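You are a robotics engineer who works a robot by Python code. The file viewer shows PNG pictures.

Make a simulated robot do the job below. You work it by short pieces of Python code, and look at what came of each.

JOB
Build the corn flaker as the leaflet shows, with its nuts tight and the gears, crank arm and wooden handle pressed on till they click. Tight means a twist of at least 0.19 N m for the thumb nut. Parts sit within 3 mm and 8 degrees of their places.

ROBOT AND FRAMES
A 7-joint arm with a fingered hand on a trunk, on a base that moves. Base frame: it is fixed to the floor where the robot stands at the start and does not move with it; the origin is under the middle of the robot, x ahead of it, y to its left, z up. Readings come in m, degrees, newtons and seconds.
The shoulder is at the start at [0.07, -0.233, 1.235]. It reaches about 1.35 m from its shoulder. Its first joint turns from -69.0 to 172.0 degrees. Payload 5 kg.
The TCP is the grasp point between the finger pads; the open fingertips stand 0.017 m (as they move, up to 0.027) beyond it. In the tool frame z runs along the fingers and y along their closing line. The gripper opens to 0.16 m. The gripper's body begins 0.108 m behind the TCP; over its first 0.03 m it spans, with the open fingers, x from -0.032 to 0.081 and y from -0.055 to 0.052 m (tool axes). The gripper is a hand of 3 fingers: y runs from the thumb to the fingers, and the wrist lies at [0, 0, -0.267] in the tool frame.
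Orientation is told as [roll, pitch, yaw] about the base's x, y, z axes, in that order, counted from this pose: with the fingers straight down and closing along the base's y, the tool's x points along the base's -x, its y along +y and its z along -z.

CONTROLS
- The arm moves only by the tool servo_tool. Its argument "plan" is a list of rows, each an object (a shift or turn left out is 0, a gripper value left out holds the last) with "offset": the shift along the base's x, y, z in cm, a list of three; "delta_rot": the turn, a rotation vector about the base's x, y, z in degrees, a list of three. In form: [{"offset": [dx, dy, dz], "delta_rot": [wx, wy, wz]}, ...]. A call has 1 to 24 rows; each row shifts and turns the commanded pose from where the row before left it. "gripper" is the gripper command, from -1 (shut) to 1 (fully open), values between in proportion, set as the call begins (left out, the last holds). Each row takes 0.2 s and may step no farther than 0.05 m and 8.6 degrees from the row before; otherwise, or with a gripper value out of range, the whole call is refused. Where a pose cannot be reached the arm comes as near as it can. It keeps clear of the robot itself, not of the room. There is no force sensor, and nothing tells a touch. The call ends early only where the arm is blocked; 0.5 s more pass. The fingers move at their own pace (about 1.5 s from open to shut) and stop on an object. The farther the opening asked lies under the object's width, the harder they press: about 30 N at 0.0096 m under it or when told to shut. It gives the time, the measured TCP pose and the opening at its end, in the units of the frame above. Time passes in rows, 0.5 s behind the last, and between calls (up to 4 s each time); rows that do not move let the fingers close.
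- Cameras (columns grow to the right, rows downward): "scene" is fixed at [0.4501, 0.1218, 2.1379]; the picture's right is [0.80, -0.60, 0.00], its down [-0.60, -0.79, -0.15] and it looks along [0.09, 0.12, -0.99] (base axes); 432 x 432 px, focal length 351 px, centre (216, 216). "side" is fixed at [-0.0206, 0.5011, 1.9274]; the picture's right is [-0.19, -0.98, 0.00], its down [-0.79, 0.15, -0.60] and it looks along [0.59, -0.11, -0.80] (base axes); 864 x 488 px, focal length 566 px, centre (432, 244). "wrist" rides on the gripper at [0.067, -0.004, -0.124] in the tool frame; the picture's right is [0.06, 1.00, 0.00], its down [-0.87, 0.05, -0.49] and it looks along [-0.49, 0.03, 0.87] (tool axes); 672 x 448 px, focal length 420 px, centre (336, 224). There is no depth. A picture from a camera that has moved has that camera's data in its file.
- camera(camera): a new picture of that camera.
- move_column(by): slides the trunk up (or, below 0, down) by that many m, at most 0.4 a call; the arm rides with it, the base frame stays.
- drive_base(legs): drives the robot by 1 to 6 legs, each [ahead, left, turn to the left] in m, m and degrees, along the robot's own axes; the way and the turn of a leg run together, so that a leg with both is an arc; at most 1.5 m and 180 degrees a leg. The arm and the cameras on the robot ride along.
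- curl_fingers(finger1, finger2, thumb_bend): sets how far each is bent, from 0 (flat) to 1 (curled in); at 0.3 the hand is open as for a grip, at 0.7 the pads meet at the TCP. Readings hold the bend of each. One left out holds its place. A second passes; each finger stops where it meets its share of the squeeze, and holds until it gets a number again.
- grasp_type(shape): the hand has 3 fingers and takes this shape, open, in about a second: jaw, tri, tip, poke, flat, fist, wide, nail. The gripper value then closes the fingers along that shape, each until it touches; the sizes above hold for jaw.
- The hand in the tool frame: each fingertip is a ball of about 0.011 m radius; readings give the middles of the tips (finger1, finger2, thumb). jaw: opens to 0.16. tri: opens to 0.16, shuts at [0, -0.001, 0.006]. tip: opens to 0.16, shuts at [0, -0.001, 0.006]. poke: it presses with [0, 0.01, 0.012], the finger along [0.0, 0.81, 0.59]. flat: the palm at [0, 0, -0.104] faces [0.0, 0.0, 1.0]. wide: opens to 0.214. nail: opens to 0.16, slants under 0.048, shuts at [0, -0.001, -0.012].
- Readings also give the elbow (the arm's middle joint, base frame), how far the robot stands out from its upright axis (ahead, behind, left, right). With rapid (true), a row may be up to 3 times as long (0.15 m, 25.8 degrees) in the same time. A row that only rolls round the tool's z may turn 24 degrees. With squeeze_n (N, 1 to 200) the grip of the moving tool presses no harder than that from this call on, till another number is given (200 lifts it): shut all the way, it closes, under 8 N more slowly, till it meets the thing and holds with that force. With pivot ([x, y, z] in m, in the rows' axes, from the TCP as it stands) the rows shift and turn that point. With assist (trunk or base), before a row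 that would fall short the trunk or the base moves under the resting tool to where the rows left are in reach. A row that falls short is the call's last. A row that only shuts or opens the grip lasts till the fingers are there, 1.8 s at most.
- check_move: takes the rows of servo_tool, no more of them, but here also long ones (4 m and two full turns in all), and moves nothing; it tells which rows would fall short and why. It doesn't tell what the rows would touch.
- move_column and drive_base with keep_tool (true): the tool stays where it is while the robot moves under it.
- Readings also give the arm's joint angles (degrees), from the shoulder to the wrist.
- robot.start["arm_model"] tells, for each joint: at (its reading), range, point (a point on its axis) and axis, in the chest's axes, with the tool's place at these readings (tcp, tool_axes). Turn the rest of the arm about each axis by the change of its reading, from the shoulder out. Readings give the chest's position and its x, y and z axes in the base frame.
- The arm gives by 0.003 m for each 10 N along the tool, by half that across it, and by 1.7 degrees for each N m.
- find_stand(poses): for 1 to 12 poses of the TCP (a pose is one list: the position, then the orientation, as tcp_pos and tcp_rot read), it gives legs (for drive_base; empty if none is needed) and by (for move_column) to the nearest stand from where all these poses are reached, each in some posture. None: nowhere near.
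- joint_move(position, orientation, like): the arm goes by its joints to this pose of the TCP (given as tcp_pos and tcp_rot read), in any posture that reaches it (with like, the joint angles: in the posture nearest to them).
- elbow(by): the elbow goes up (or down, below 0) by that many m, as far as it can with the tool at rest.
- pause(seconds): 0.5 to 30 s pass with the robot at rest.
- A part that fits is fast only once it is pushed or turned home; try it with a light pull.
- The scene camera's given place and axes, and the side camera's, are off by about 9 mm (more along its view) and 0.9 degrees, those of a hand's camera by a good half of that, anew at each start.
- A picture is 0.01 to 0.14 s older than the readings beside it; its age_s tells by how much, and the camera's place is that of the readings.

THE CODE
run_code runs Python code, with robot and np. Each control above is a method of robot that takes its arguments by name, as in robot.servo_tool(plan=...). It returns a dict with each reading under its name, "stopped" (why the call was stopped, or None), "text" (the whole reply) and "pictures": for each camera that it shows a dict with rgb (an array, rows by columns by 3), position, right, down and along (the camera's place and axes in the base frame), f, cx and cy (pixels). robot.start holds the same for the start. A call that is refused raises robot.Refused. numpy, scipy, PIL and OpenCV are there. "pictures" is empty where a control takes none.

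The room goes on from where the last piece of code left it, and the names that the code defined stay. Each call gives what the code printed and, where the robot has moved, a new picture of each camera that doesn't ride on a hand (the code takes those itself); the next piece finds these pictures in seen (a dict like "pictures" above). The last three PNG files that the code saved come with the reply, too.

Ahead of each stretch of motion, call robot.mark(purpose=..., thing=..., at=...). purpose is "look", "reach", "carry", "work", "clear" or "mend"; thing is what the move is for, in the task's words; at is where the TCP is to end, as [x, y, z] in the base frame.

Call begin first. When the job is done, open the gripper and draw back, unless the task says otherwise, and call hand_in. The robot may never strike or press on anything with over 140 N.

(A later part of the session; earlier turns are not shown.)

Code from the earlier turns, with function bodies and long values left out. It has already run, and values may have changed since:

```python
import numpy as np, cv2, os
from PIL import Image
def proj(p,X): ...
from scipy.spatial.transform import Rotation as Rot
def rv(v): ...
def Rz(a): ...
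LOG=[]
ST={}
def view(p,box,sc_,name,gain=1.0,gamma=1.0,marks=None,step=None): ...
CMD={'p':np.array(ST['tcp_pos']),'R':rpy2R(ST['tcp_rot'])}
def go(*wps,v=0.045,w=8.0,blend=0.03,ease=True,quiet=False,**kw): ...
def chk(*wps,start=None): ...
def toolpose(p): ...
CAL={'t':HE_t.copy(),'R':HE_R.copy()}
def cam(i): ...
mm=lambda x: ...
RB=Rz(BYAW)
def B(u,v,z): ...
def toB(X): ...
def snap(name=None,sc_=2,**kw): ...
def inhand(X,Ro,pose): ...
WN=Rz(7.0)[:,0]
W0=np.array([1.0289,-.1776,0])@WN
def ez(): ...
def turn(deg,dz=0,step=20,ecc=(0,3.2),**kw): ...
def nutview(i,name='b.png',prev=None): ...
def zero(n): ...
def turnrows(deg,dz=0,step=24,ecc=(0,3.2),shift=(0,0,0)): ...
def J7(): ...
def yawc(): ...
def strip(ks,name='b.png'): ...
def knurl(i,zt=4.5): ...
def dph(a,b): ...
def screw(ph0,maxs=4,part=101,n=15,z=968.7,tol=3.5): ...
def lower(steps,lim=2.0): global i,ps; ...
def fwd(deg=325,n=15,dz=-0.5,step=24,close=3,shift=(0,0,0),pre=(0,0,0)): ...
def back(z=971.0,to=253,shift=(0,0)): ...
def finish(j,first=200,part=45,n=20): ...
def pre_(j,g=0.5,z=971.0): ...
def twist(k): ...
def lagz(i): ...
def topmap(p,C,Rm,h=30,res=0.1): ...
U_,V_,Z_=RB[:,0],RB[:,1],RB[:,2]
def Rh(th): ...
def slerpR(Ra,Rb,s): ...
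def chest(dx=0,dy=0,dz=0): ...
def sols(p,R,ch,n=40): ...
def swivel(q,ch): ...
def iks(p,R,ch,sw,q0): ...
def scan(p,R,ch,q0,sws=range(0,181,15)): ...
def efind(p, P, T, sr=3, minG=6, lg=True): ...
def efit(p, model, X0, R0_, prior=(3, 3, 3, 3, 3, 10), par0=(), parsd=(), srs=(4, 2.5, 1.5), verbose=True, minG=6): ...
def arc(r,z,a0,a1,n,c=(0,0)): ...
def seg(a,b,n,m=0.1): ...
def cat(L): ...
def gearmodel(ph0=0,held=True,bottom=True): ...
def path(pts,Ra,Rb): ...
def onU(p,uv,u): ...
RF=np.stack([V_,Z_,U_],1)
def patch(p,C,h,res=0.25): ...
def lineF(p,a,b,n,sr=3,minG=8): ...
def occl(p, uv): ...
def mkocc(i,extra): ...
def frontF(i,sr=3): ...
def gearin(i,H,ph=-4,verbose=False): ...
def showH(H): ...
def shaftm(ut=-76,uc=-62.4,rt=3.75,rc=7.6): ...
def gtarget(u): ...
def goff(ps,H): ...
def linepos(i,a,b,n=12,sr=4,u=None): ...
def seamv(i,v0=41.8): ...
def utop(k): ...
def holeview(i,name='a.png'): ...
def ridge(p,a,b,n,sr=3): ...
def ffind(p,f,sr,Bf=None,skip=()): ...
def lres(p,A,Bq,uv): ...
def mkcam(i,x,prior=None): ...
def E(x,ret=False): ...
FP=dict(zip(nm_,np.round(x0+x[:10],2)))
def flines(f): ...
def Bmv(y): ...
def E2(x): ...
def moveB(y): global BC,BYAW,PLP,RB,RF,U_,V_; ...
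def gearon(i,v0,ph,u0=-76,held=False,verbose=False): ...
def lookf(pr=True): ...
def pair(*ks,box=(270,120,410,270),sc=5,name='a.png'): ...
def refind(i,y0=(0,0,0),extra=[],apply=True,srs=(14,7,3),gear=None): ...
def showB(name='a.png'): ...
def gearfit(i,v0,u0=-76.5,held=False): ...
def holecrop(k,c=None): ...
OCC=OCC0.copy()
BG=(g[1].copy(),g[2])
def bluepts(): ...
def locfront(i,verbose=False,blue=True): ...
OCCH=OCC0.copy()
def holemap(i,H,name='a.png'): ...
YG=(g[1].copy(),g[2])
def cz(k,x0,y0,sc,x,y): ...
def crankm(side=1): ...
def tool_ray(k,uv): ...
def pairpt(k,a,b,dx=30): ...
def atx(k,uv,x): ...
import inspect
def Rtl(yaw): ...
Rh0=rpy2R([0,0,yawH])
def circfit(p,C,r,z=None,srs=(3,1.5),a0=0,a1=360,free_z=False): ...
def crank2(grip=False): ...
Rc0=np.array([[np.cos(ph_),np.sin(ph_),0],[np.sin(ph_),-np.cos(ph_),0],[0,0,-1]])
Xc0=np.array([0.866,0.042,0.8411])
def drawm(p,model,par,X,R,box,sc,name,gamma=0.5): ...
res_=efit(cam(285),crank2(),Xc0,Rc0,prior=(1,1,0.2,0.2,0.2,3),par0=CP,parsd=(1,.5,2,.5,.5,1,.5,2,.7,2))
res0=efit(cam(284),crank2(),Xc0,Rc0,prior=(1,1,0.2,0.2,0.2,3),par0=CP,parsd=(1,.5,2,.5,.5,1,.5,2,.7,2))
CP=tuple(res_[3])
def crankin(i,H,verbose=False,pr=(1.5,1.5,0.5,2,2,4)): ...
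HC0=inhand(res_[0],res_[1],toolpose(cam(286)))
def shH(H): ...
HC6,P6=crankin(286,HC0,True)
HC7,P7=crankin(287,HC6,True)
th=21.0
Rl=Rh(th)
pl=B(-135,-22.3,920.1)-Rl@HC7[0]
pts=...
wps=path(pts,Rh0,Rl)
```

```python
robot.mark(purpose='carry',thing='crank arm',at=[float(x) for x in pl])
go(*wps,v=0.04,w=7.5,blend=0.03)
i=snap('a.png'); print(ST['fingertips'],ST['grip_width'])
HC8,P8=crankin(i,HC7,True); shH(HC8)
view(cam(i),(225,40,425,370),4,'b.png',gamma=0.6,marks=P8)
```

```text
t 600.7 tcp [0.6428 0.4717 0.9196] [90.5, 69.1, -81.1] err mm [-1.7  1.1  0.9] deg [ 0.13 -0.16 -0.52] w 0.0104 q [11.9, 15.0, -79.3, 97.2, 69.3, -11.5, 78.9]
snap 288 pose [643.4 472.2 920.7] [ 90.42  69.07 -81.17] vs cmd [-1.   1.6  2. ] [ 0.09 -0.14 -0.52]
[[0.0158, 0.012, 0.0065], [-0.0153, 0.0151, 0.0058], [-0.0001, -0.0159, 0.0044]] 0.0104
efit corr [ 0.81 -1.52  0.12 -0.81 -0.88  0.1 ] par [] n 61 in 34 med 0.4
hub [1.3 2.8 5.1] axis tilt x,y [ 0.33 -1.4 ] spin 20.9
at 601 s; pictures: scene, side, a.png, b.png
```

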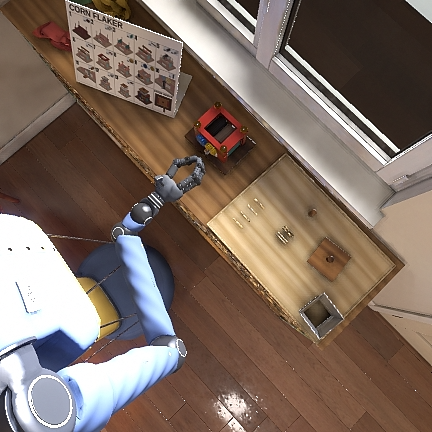

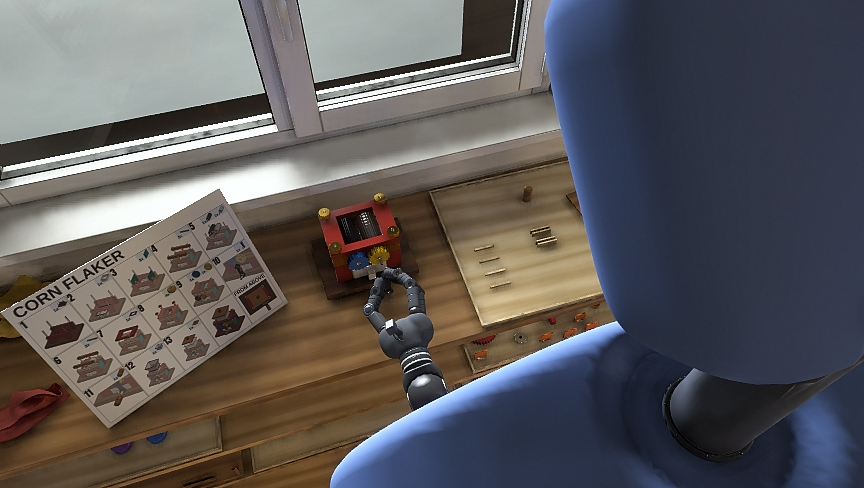

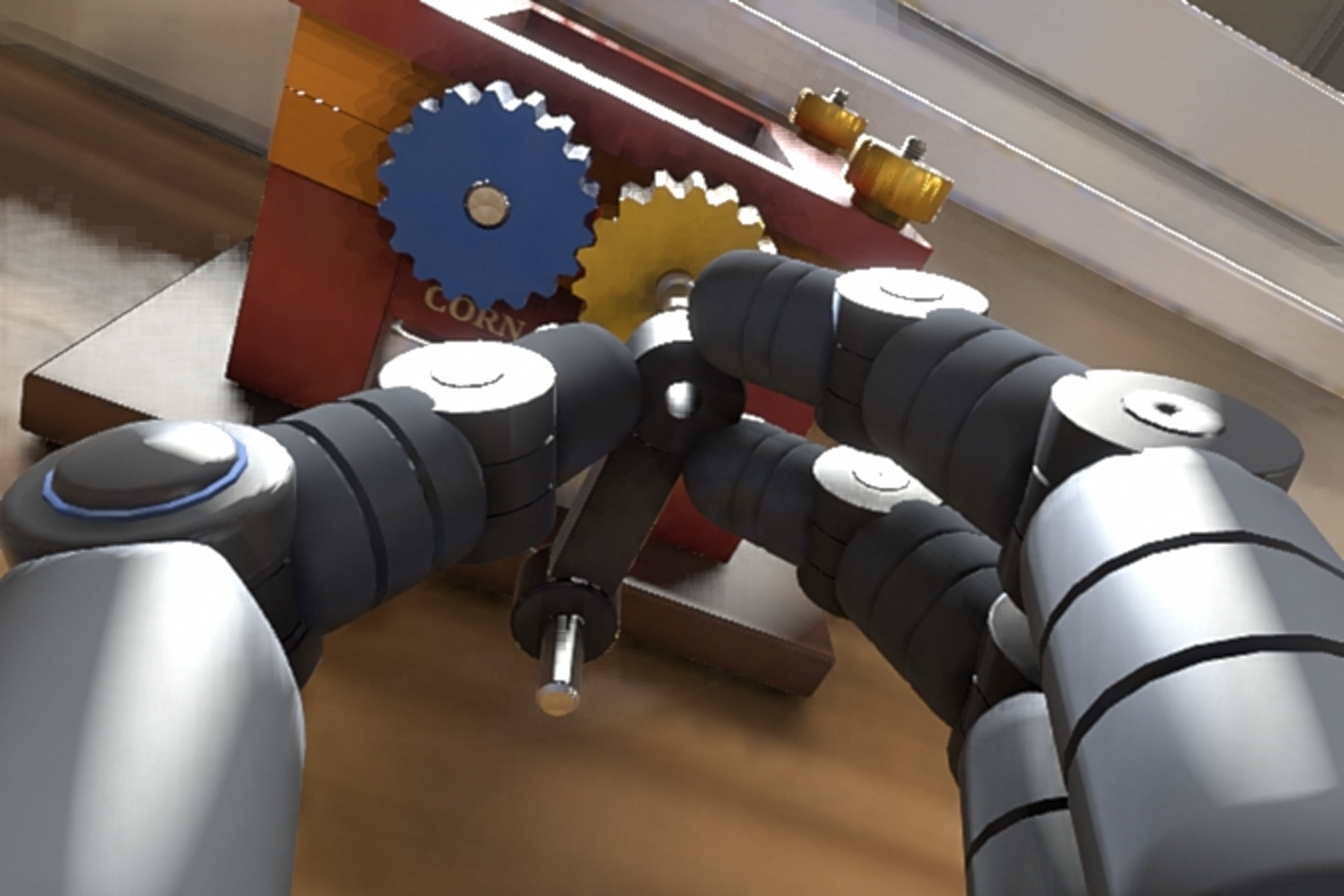

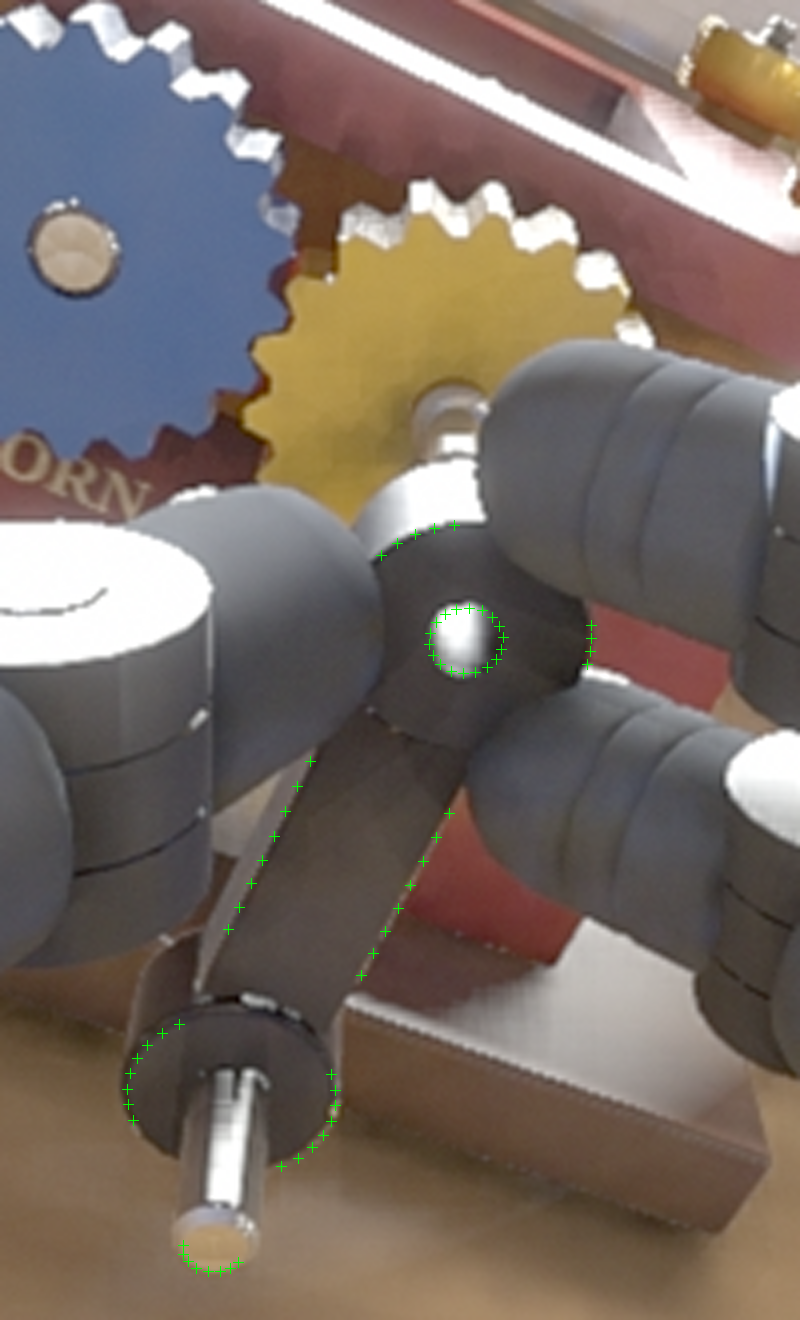

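```python
for n_ in ('OCC','OCCH','OCC0'): 
    o_=globals()[n_]; print(n_,o_.shape,o_.dtype,o_.mean())
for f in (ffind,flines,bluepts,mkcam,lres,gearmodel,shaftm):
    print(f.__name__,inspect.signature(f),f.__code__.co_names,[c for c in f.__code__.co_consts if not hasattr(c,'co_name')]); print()
print(BG,YG)
Image.fromarray((np.hstack([OCC,OCCH])*255).astype(np.uint8)).save('a.png')
```

```text
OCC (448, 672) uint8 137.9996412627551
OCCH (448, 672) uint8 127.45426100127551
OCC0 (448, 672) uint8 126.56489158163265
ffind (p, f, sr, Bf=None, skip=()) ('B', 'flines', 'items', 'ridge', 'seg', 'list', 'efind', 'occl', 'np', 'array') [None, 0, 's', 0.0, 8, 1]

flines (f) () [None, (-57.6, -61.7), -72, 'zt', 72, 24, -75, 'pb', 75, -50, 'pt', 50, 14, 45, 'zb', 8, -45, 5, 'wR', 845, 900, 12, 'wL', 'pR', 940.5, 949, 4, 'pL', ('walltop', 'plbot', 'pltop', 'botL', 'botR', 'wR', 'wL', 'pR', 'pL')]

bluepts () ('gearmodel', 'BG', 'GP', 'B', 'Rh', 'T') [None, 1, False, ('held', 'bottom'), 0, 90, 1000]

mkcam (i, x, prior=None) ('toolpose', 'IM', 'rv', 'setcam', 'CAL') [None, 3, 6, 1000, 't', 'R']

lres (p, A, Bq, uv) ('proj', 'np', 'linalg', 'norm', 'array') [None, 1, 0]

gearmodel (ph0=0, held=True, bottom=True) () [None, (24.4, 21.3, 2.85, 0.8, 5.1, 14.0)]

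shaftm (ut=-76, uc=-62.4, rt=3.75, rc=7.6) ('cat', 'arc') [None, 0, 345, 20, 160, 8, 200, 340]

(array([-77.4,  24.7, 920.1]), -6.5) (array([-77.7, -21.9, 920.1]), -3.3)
at 601 s; pictures: a.png
```

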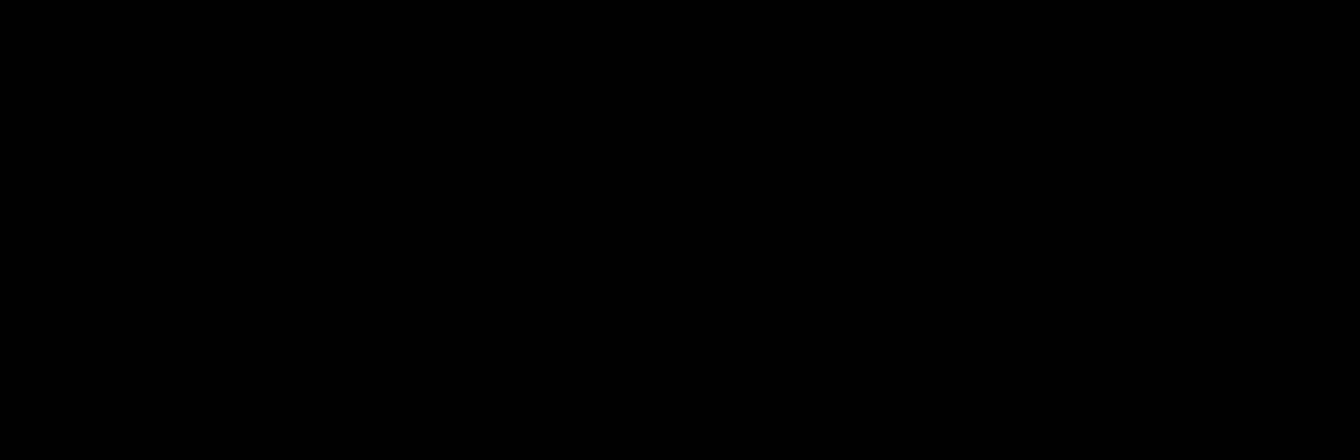

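```python
def gearpts(Gd):
    global BG
    old=BG; BG=Gd
    try: out=bluepts()
    finally: BG=old
    return out
o_=gearpts(YG); print([np.shape(x) for x in o_])
fl=flines(FP); print({k:v for k,v in fl.items()})
MK=np.zeros((448,672),np.uint8)
poly=np.array([(0,460),(60,415),(200,410),(370,385),(380,345),(470,332),(520,330),(560,312),(610,320),(640,305),(682,300),(690,262),(740,240),(840,258),(930,258),(995,285),(1100,355),(1344,380),(1344,896),(945,896),(935,720),(790,590),(670,510),(630,590),(630,660),(590,725),(530,725),(503,620),(500,575),(450,575),(335,660),(315,896),(0,896)])/2
cv2.fillPoly(MK,[poly.astype(np.int32)],255)
O_=np.array([-77.7,-21.9,920.1])
def flmodel(p,X,R,mask):
    Ps=[];Ts=[]
    for Gd in (BG,YG):
        P,T=gearpts(Gd)[:2]
        Ps.append((P-B(*O_))@RF*1000); Ts.append(T@RF)
    for k,v in flines(FP).items():
        if k in ('walltop',): continue
        a,b,n=v[0],v[1],v[2]
        P,T=seg(np.array(a,float)-O_,np.array(b,float)-O_,int(n)); Ps.append(P); Ts.append(T)
    P=np.vstack(Ps);T=np.vstack(Ts)
    uv=proj(p,X+(P/1000)@R.T)
    ok=(uv[:,0]>4)&(uv[:,0]<667)&(uv[:,1]>4)&(uv[:,1]<443)
    ok[ok]&=mask[uv[ok,1].astype(int),uv[ok,0].astype(int)]==0
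    return P[ok],T[ok]
def locfl(i,mask,X0=None,R0_=None,verbose=True,srs=(6,3,1.5)):
    p=cam(i); X=B(*O_) if X0 is None else X0; R=RF if R0_ is None else R0_
    P,T=flmodel(p,X,R,mask)
    r=efit(p,lambda:(P,T),X,R,prior=(3,3,3,0.7,0.7,0.7),srs=srs,verbose=verbose)
    return r
r=locfl(288,MK)
view(cam(288),(0,0,500,370),3,'a.png',gamma=0.7,marks=r[2])
print(toB(r[0]), Rot.from_matrix(RF.T@r[1]).as_rotvec(degrees=True))
```

```text
[(132, 3), (132, 3)]
{'walltop': [(-57.6, -72, np.float64(902.65)), (-57.6, 72, np.float64(902.65)), 24], 'plbot': [(-61.7, -75, np.float64(938.6)), (-61.7, 75, np.float64(938.6)), 24], 'pltop': [(-61.7, -50, np.float64(950.6)), (-61.7, 50, np.float64(950.6)), 14], 'botL': [(-57.6, 45, np.float64(840.49)), (-57.6, 72, np.float64(840.49)), 8], 'botR': [(-57.6, -45, np.float64(840.49)), (-57.6, -72, np.float64(840.49)), 5], 'wR': [(-57.6, np.float64(-75.49), 845), (-57.6, np.float64(-75.49), 900), 12], 'wL': [(-57.6, np.float64(77.17), 845), (-57.6, np.float64(77.17), 900), 12], 'pR': [(-61.7, np.float64(-77.39), 940.5), (-61.7, np.float64(-77.39), 949), 4], 'pL': [(-61.7, np.float64(79.09), 940.5), (-61.7, np.float64(79.09), 949), 4]}
efit corr [ 1.3  -0.33  1.37 -1.49  0.43  0.18] par [] n 187 in 140 med 0.26
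[-76.3 -20.6 919.8] [-1.4875  0.4253  0.1836]
at 601 s; pictures: a.png
```

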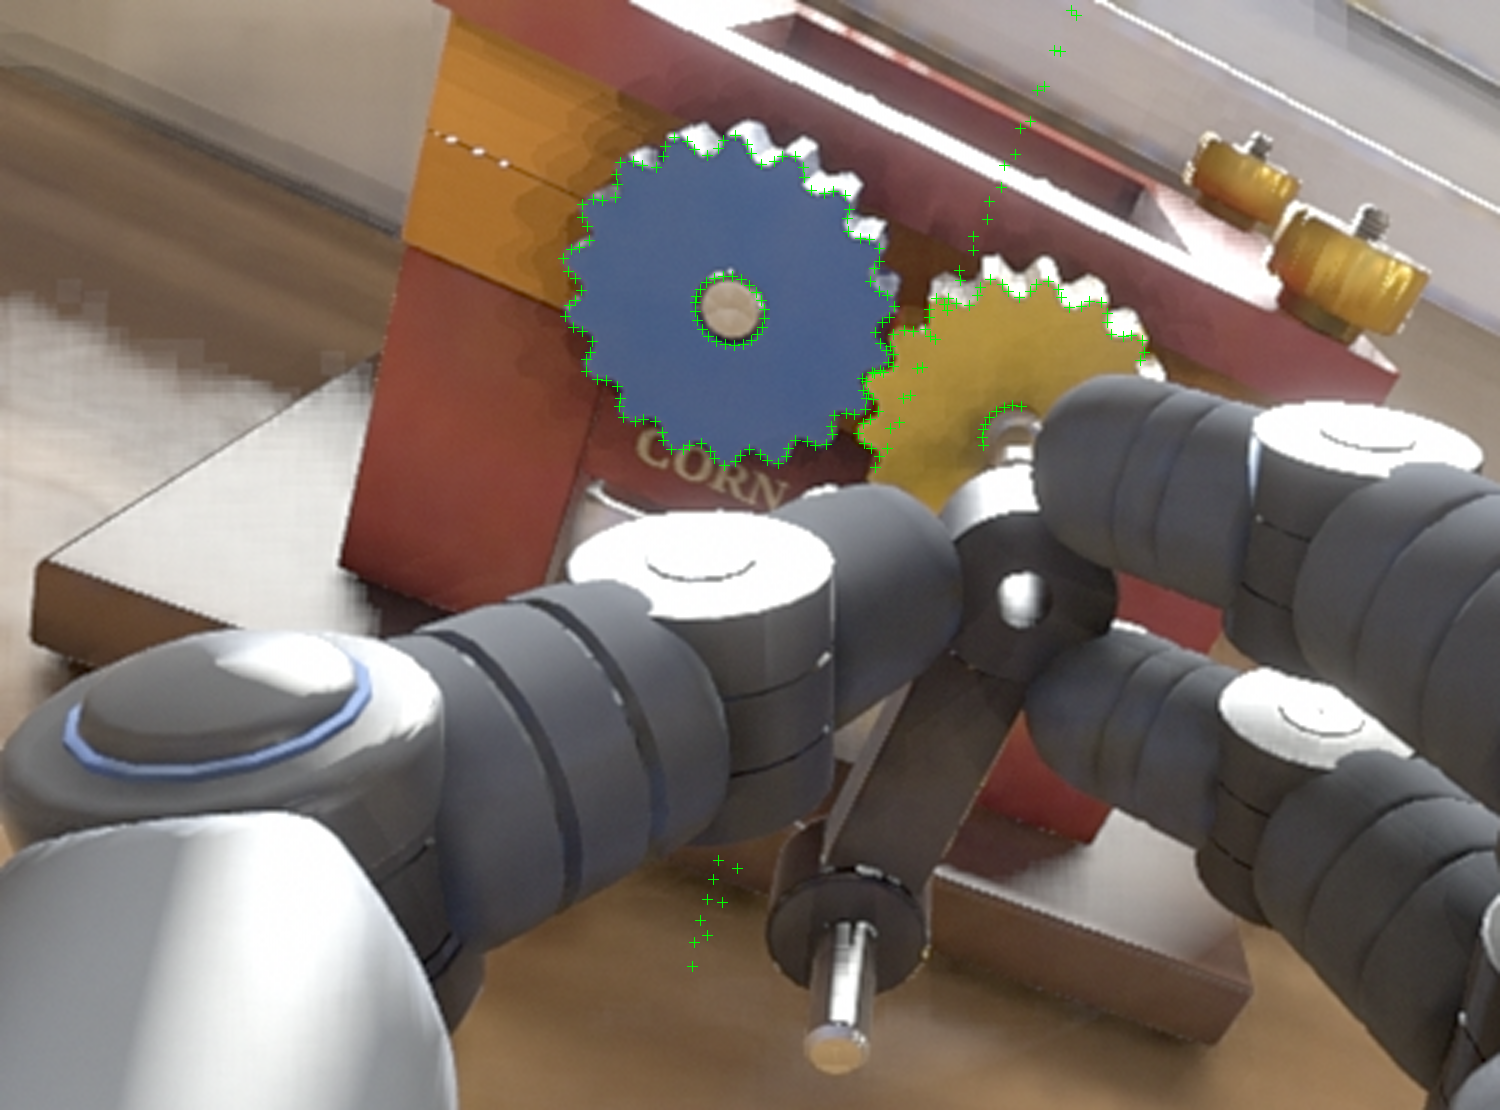

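```python
RU=np.c_[U_,V_,Z_]
def flmodel(p,X,R,mask):
    Ps=[];Ts=[]
    for Gd in (BG,YG):
        P,T=gearpts(Gd)[:2]
        Ps.append((P-B(*O_))@RU*1000); Ts.append(T@RU)
    for k,v in flines(FP).items():
        if k in ('walltop',): continue
        a,b,n=v[0],v[1],v[2]
        P,T=seg(np.array(a,float)-O_,np.array(b,float)-O_,int(n)); Ps.append(P); Ts.append(T)
    P=np.vstack(Ps);T=np.vstack(Ts)
    uv=proj(p,X+(P/1000)@R.T)
    ok=(uv[:,0]>4)&(uv[:,0]<667)&(uv[:,1]>4)&(uv[:,1]<443)
    ok[ok]&=mask[uv[ok,1].astype(int),uv[ok,0].astype(int)]==0
    return P[ok],T[ok]
def locfl(i,mask,X0=None,R0_=None,verbose=True,srs=(6,3,1.5)):
    p=cam(i); X=B(*O_) if X0 is None else X0; R=RU if R0_ is None else R0_
    P,T=flmodel(p,X,R,mask)
    r=efit(p,lambda:(P,T),X,R,prior=(3,3,3,0.7,0.7,0.7),srs=srs,verbose=verbose)
    return r
r=locfl(288,MK)
view(cam(288),(0,0,500,370),3,'a.png',gamma=0.7,marks=r[2])
print(toB(r[0]), Rot.from_matrix(RU.T@r[1]).as_rotvec(degrees=True))
def hubrep(i,H,r,hh=14.5):
    pt_,Rt_=toolpose(cam(i)); X=pt_+Rt_@H[0]; R=Rt_@H[1]
    a=r[1].T@R[:,2]; o=(r[1].T@(X-r[0]))*1000; inn=o+hh*a
    arm=r[1].T@(-R[:,0])
    print('hub outer u %.1f dv %.2f dz %.2f | inner u %.1f dv %.2f dz %.2f | axis yaw %.2f up %.2f | arm off vertical %.1f'%(o[0]+O_[0],o[1],o[2],inn[0]+O_[0],inn[1],inn[2],np.degrees(a[1]),np.degrees(a[2]),np.degrees(np.arcsin(arm[1]))))
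    return inn,a
for H in (HC0,HC6,HC7,HC8): hubrep(288,H,r)
```

```text
efit corr [-0.27  1.33  0.04 -0.01 -1.25 -0.84] par [] n 232 in 154 med 0.29
[-78.  -20.6 920.1] [-0.0122 -1.2453 -0.8434]
hub outer u -135.4 dv -1.05 dz 1.19 | inner u -120.9 dv -0.93 dz 0.88 | axis yaw 0.48 up -1.23 | arm off vertical -0.5
hub outer u -135.6 dv -1.31 dz 1.20 | inner u -121.1 dv -0.80 dz 0.82 | axis yaw 2.03 up -1.49 | arm off vertical -0.0
hub outer u -135.9 dv -2.14 dz 1.16 | inner u -121.4 dv -1.49 dz 1.07 | axis yaw 2.55 up -0.36 | arm off vertical -0.1
hub outer u -135.9 dv -0.62 dz 1.97 | inner u -121.4 dv -0.17 dz 1.66 | axis yaw 1.74 up -1.25 | arm off vertical -0.1
at 601 s; pictures: a.png
```

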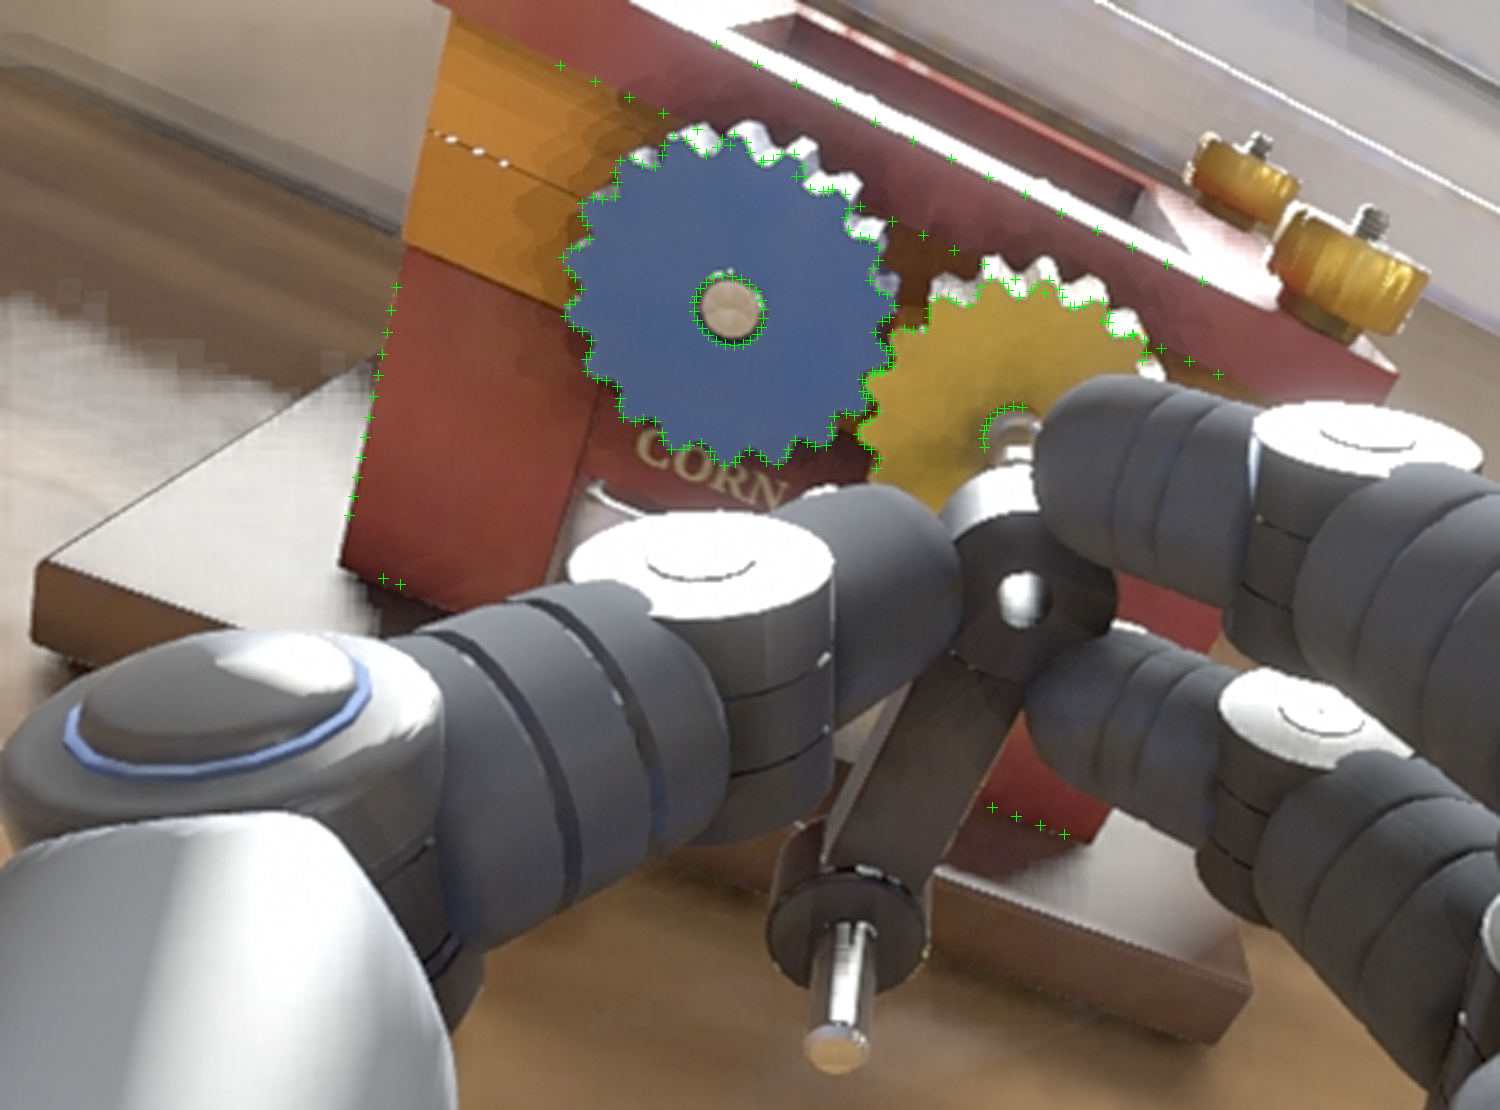

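```python
def crank3(grip=True):
    def m(L,rh,ro,rb,zb,w1,w2,rp,zc):
        S=[]
        if not grip: S+=[arc(rh,0,-135,135,24)]
        else: S+=[arc(rh,0,-66,-30,5),arc(rh,0,58,78,4)]
        S+=[arc(ro,0,0,340,18),arc(rb,zb,40,135,10,(-L,0)),arc(rb,zb,205,290,10,(-L,0))]
        S+=[arc(rp,zc,85,245,12,(-L,0))]
        for a in (74,-102):
            c,s=np.cos(np.radians(a)),np.sin(np.radians(a))
            S+=[seg(np.array([-L+rp*c,rp*s,-4.]),np.array([-L+rp*c,rp*s,-18.]),8)]
        S+=[seg(np.array([-19,w1,3.]),np.array([-L+14,w1,3.]),8),seg(np.array([-19,-w2,3.]),np.array([-L+14,-w2,3.]),8)]
        return cat(S)
    return m
C3=(55.6,10.8,3.13,10.7,0.3,6.9,6.9,3.8,-19.5)
f5=efit(cam(285),crank3(False),res_[0],Rc0,prior=(1,1,0.05,0.05,0.05,3),par0=C3,parsd=(1,.5,.5,.5,0.5,.5,.5,.7,2),srs=(3,2,1.5))
C3=tuple(f5[3]); H5=inhand(f5[0],f5[1],toolpose(cam(286))); shH(H5)
def crankin(i,H,verbose=False,pr=(1.5,1.5,0.15,2,2,4)):
    pt_,Rt_=toolpose(cam(i))
    X=pt_+Rt_@H[0]; R=Rt_@H[1]
    m=crank3(True)
    # work in the tool frame so that the priors are along tool axes
    p=dict(cam(i)); 
    for k in ('right','down','along'): p[k]=Rt_.T@np.array(p[k])
    p['position']=Rt_.T@(np.array(p['position'])-pt_)
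    r=efit(p,lambda: m(*C3),H[0],H[1],prior=pr,srs=(3,2,1.5),verbose=verbose)
    return (r[0],r[1]),pt_+r[2]@Rt_.T
print(cam(288).keys())
ims=[]
for k in (286,287,288):
    Hk,Pk=crankin(k,H5,True); shH(Hk); globals()['HC_%d'%k]=Hk
    ims.append(view(cam(k),(245,150,385,365),4,None,gamma=0.5,marks=Pk))
Image.fromarray(np.hstack(ims)).save('a.png')
view(cam(285),(245,150,385,365),4,'b.png',gamma=0.5,marks=f5[2]);
```

```text
efit corr [-0.   -0.02 -0.    0.   -0.   -0.33] par [ 55.49  10.7    3.15  10.89   0.36   6.96   7.     4.02 -19.3 ] n 104 in 89 med 0.17
hub [0.4 2.9 5.6] axis tilt x,y [-0.22 -0.14] spin 20.7
dict_keys(['position', 'right', 'down', 'along', 'f', 'cx', 'cy', 'age_s', 'rgb', 'tcp', 'rpy', 'tips', 'i', 'cmd', 'q', 'w'])
efit corr [-0.02  0.31 -0.02  1.67 -0.34  0.54] par [] n 89 in 79 med 0.12
hub [0.3 3.2 5.6] axis tilt x,y [ 0.06 -1.83] spin 21.2
efit corr [-0.23  1.16 -0.08  1.98  0.64  0.32] par [] n 87 in 75 med 0.13
hub [-0.2  3.9  5.5] axis tilt x,y [ 1.09 -1.76] spin 21.0
efit corr [ 0.92 -0.38 -0.    2.26 -0.59  0.57] par [] n 89 in 53 med 0.37
hub [1.4 2.9 5.6] axis tilt x,y [ 0.04 -2.47] spin 21.3
at 601 s; pictures: a.png, b.png
```

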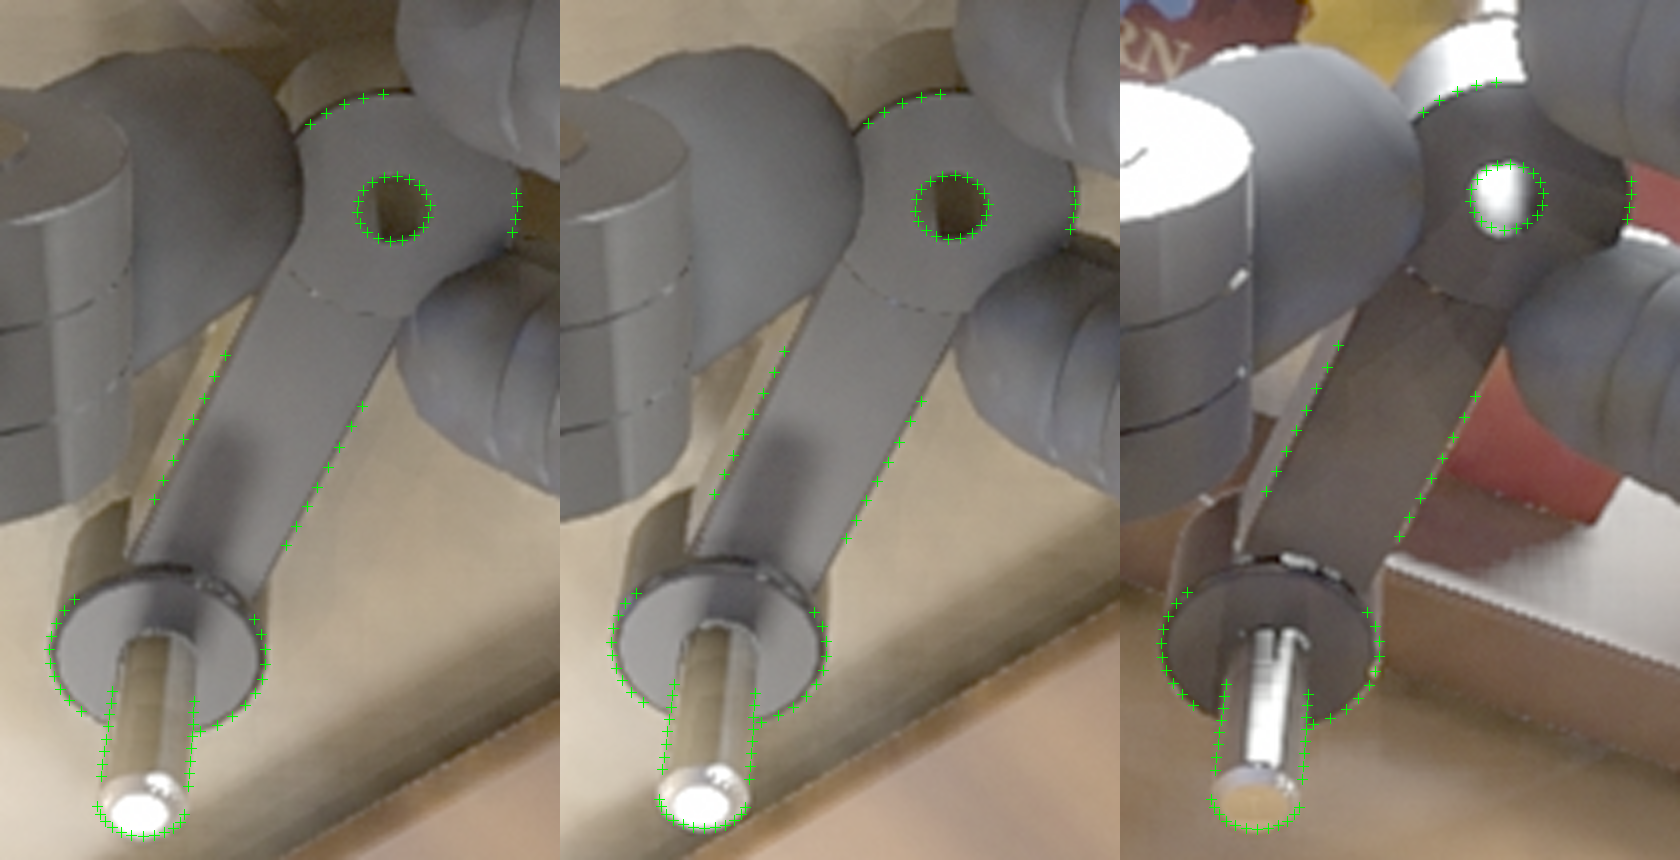

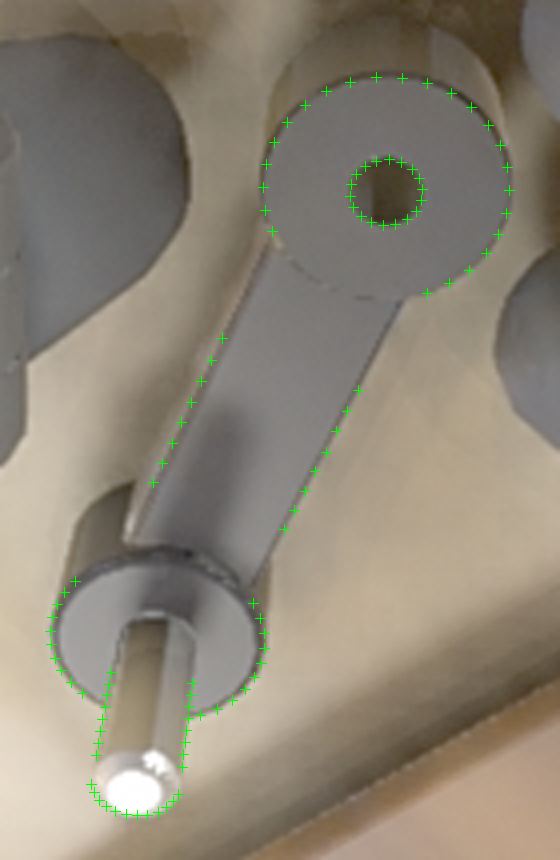

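```python
print(CAL)
for k in (285,286,287,288):
    for nm_,q_ in (('raw',LOG[k]),('cal',cam(k))):
        pt_,Rt_=toolpose(q_); c_=cam(k)
        print(k,nm_,np.round(Rt_.T@(np.array(c_['position'])-pt_)*1000,2),np.round(Rt_.T@np.array(c_['along']),4),np.round(Rt_.T@np.array(c_['right']),4))
```

```text
{'t': array([ 0.0623, -0.0029, -0.1247]), 'R': array([[ 0.0638, -0.8694, -0.49  ],
       [ 0.998 ,  0.0552,  0.032 ],
       [-0.0007, -0.4911,  0.8711]])}
285 raw [  62.28   -2.86 -124.72] [-0.49    0.032   0.8711] [ 0.0638  0.998  -0.0007]
285 cal [  64.53   -3.28 -124.69] [-0.4909  0.0319  0.8706] [ 0.0633  0.998  -0.0009]
286 raw [  62.28   -2.86 -124.72] [-0.49    0.032   0.8711] [ 0.0638  0.998  -0.0007]
286 cal [  64.7    -3.54 -124.39] [-0.4904  0.0316  0.8709] [ 0.0629  0.998  -0.0008]
287 raw [  62.28   -2.86 -124.72] [-0.49    0.032   0.8711] [ 0.0638  0.998  -0.0007]
287 cal [  64.23   -2.67 -124.64] [-0.4908  0.0318  0.8707] [ 0.0633  0.998  -0.0007]
288 raw [  62.28   -2.86 -124.72] [-0.49    0.032   0.8711] [ 0.0638  0.998  -0.0007]
288 cal [  64.73   -3.17 -124.29] [-0.4905  0.0313  0.8709] [ 0.0633  0.998  -0.0003]
at 601 s; pictures: none, as the robot has not moved
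```

```python
def tp(i): return toolpose(LOG[i])
def tcamv(i):
    pt_,Rt_=tp(i); p=dict(cam(i))
    for k in ('right','down','along'): p[k]=Rt_.T@np.array(p[k])
    p['position']=Rt_.T@(np.array(p['position'])-pt_); return p
def crankin(i,H,verbose=False,pr=(1.5,1.5,0.15,2,2,4)):
    pt_,Rt_=tp(i); m=crank3(True)
    r=efit(tcamv(i),lambda: m(*C3),H[0],H[1],prior=pr,srs=(3,2,1.5),verbose=verbose)
    return (r[0],r[1]),pt_+r[2]@Rt_.T
H5=inhand(f5[0],f5[1],tp(286)); shH(H5); print(mm(tp(285)[0]),mm(tp(286)[0]))
for k in (286,287,288):
    Hk,Pk=crankin(k,H5,True); shH(Hk); globals()['HC_%d'%k]=Hk
def flmodel(p,X,R,mask):
    Ps=[];Ts=[]
    for Gd in (BG,YG):
        P,T=gearpts(Gd)[:2]
        Ps.append((P-B(*O_))@RU*1000); Ts.append(T@RU)
    for k,v in flines(FP).items():
        if k in ('walltop','plbot','pltop'): continue
        a,b,n=v[0],v[1],v[2]
        P,T=seg(np.array(a,float)-O_,np.array(b,float)-O_,int(n)); Ps.append(P); Ts.append(T)
    P=np.vstack(Ps);T=np.vstack(Ts)
    uv=proj(p,X+(P/1000)@R.T)
    ok=(uv[:,0]>4)&(uv[:,0]<667)&(uv[:,1]>4)&(uv[:,1]<443)
    ok[ok]&=mask[uv[ok,1].astype(int),uv[ok,0].astype(int)]==0
    return P[ok],T[ok]
def locfl(i,mask,X0=None,R0_=None,verbose=True,srs=(5,2.5,1.5),pa=0.25):
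    p=cam(i); X=B(*O_) if X0 is None else X0; R=RU if R0_ is None else R0_
    P,T=flmodel(p,X,R,mask)
    return efit(p,lambda:(P,T),X,R,prior=(3,3,3,pa,pa,pa),srs=srs,verbose=verbose)
def hubrep(i,H,r,hh=14.5):
    pt_,Rt_=tp(i); X=pt_+Rt_@H[0]; R=Rt_@H[1]
    a=r[1].T@R[:,2]; o=(r[1].T@(X-r[0]))*1000; inn=o+hh*a
    arm=r[1].T@(-R[:,0])
    print('hub outer u %.1f dv %.2f dz %.2f | inner u %.1f dv %.2f dz %.2f | axis yaw %.2f up %.2f | arm off vertical %.1f'%(o[0]+O_[0],o[1],o[2],inn[0]+O_[0],inn[1],inn[2],np.degrees(a[1]),np.degrees(a[2]),np.degrees(np.arcsin(arm[1]))))
    return inn,a
for pa in (0.05,0.25,1.0):
    r=locfl(288,MK,pa=pa); hubrep(288,HC_288,r)
```

```text
hub [-2.   3.6  5.3] axis tilt x,y [-0.2  -0.15] spin 20.7
[863.5  44.1 847.7] [863.5  45.  846.4]
efit corr [-0.02  0.31 -0.02  1.67 -0.34  0.54] par [] n 89 in 79 med 0.12
hub [-2.1  3.9  5.3] axis tilt x,y [ 0.08 -1.84] spin 21.2
efit corr [ 0.07  0.09 -0.05  2.03  0.84  0.31] par [] n 86 in 77 med 0.13
hub [-1.9  3.7  5.2] axis tilt x,y [ 1.31 -1.75] spin 21.0
efit corr [ 0.78 -0.66 -0.01  2.24 -0.63  0.61] par [] n 89 in 53 med 0.37
hub [-1.   3.3  5.3] axis tilt x,y [ 0.02 -2.47] spin 21.3
efit corr [ 0.97  1.31 -0.32 -0.   -0.47 -0.66] par [] n 203 in 150 med 0.27
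hub outer u -136.5 dv -0.48 dz 1.67 | inner u -122.1 dv 0.14 dz 1.37 | axis yaw 2.46 up -1.19 | arm off vertical 0.3
efit corr [ 0.82  1.32 -0.27 -0.02 -0.61 -0.66] par [] n 202 in 147 med 0.27
hub outer u -136.4 dv -0.48 dz 1.76 | inner u -121.9 dv 0.14 dz 1.42 | axis yaw 2.46 up -1.33 | arm off vertical 0.3
efit corr [ 0.69  1.33 -0.24 -0.   -0.69 -0.68] par [] n 201 in 145 med 0.26
hub outer u -136.3 dv -0.51 dz 1.81 | inner u -121.8 dv 0.12 dz 1.45 | axis yaw 2.48 up -1.41 | arm off vertical 0.3
at 601 s; pictures: none, as the robot has not moved
```

```python
Image.fromarray(np.hstack([view(cam(k),(295,145,395,255),8,None,gamma=0.45) for k in (287,288)])).save('a.png')
```

```text
at 601 s; pictures: a.png
```

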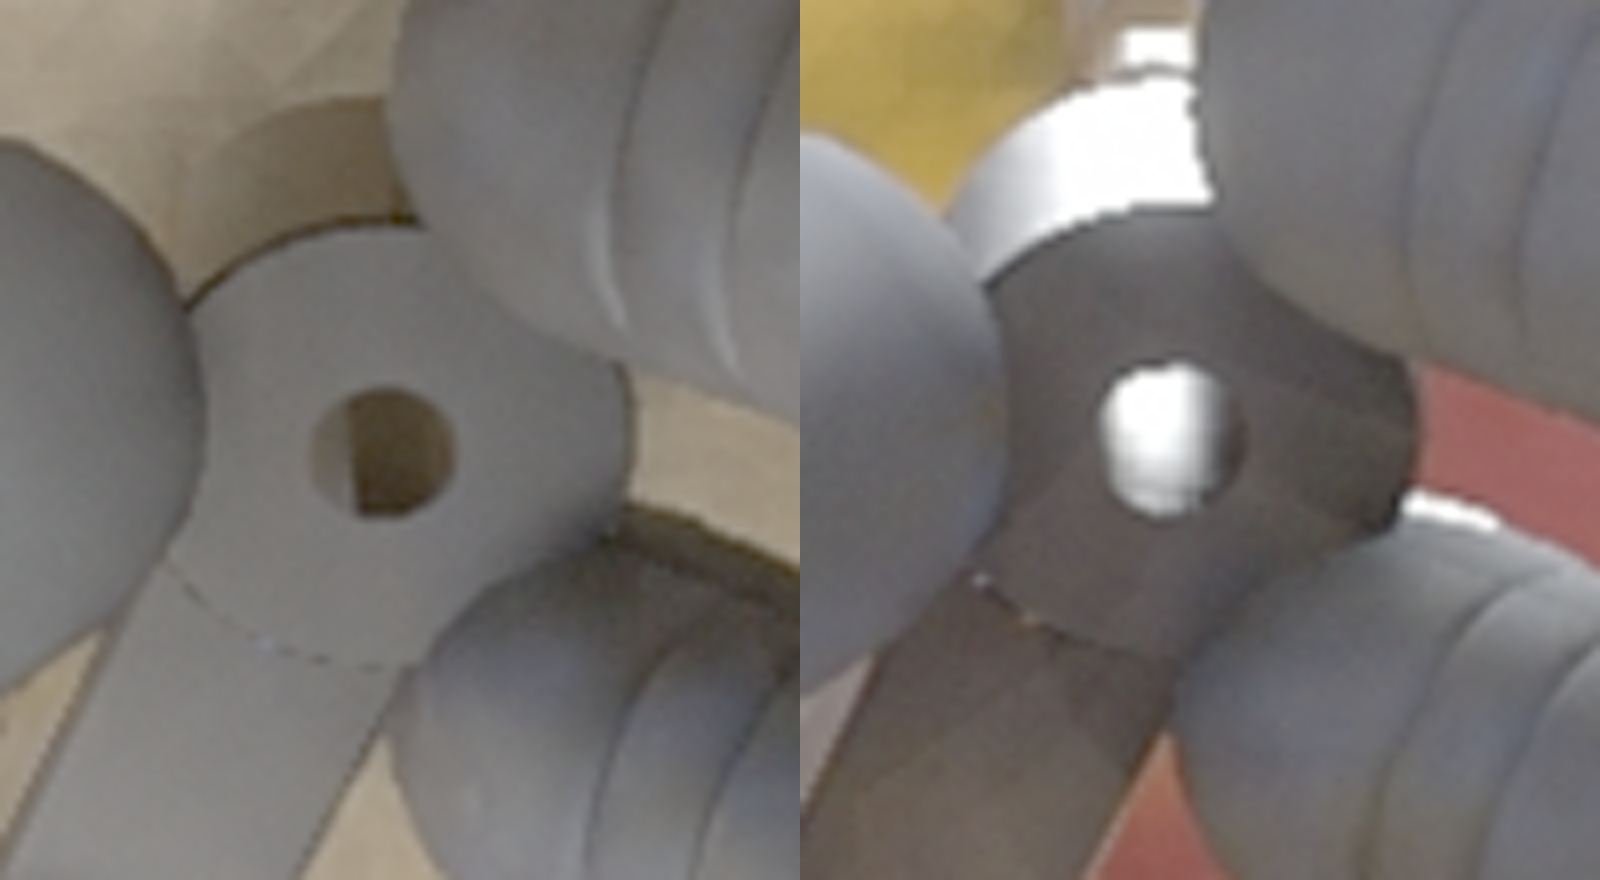

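```python
HCk=(np.array([-0.0012,0.0032,0.0053]),rv([2.1,0.2,0])@Rz(21.2))
shH(HCk)
r=locfl(288,MK,pa=0.25); inn,a=hubrep(288,HCk,r)
def correct(i,H,r,u,dv=0,dz=0,gain=1.0,rot=True,hh=14.5):
    """command pose that brings the hub's inner face to (u,dv,dz) with its axis along the shaft"""
    pt_,Rt_=tp(i); X=pt_+Rt_@H[0]; R=Rt_@H[1]; I=X+R[:,2]*hh/1000
    w=np.cross(R[:,2],RU[:,0]*0.5+r[1][:,0]*0.5) if rot else np.zeros(3)
    dR=Rot.from_rotvec(w).as_matrix()
    tgt=r[0]+r[1]@np.array([u-O_[0],dv,dz])/1000
    pn=tgt+dR@(pt_-I)
    return CMD['p']+(pn-pt_), dR@CMD['R']
pc_,Rc_=correct(288,HCk,r,-101.5)
print(toB(pc_)-toB(CMD['p']), Rot.from_matrix(Rc_@CMD['R'].T).as_rotvec(degrees=True))
go((pc_,Rc_),v=0.008,w=1.5)
i=snap()
Hk,Pk=crankin(i,HCk,True); shH(Hk)
r=locfl(i,MK,pa=0.25); hubrep(i,HCk,r); hubrep(i,Hk,r)
view(cam(i),(160,20,460,370),3,'a.png',gamma=0.6,marks=np.vstack([r[2],Pk]))
view(cam(i),(295,135,395,245),8,'b.png',gamma=0.6);
```

```text
hub [-1.2  3.2  5.3] axis tilt x,y [ 0.2 -2.1] spin 21.2
efit corr [ 0.82  1.32 -0.27 -0.02 -0.61 -0.66] par [] n 202 in 147 med 0.27
hub outer u -136.4 dv -0.46 dz 1.55 | inner u -121.9 dv 0.09 dz 1.29 | axis yaw 2.18 up -1.03 | arm off vertical 0.3
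[20.5  0.3 -1.3] [ 0.1179 -0.7116 -1.8472]
t 601.7 tcp [0.6637 0.4741 0.918 ] [92.2, 69.2, -80.9] err mm [-1.  -0.   0.6] deg [ 0.2  -0.04 -0.06] w 0.0101 q [12.5, 13.4, -77.9, 94.5, 69.1, -11.2, 79.8]
snap 289 pose [664.2 474.8 918.9] [ 92.35  69.16 -80.76] vs cmd [-0.5  0.6  1.5] [ 0.17 -0.09 -0.05]
efit corr [ 0.07 -0.14 -0.07 -0.67  0.13 -0.09] par [] n 90 in 58 med 0.32
hub [-1.1  3.1  5.2] axis tilt x,y [ 0.08 -1.43] spin 21.1
efit corr [ 1.    0.51 -0.88  0.01 -0.79 -0.67] par [] n 184 in 142 med 0.29
hub outer u -115.7 dv -0.25 dz 0.34 | inner u -101.2 dv -0.05 dz 0.21 | axis yaw 0.80 up -0.52 | arm off vertical 0.4
hub outer u -115.8 dv -0.11 dz 0.41 | inner u -101.3 dv -0.08 dz 0.31 | axis yaw 0.13 up -0.39 | arm off vertical 0.3
at 602 s; pictures: scene, side, a.png, b.png
```

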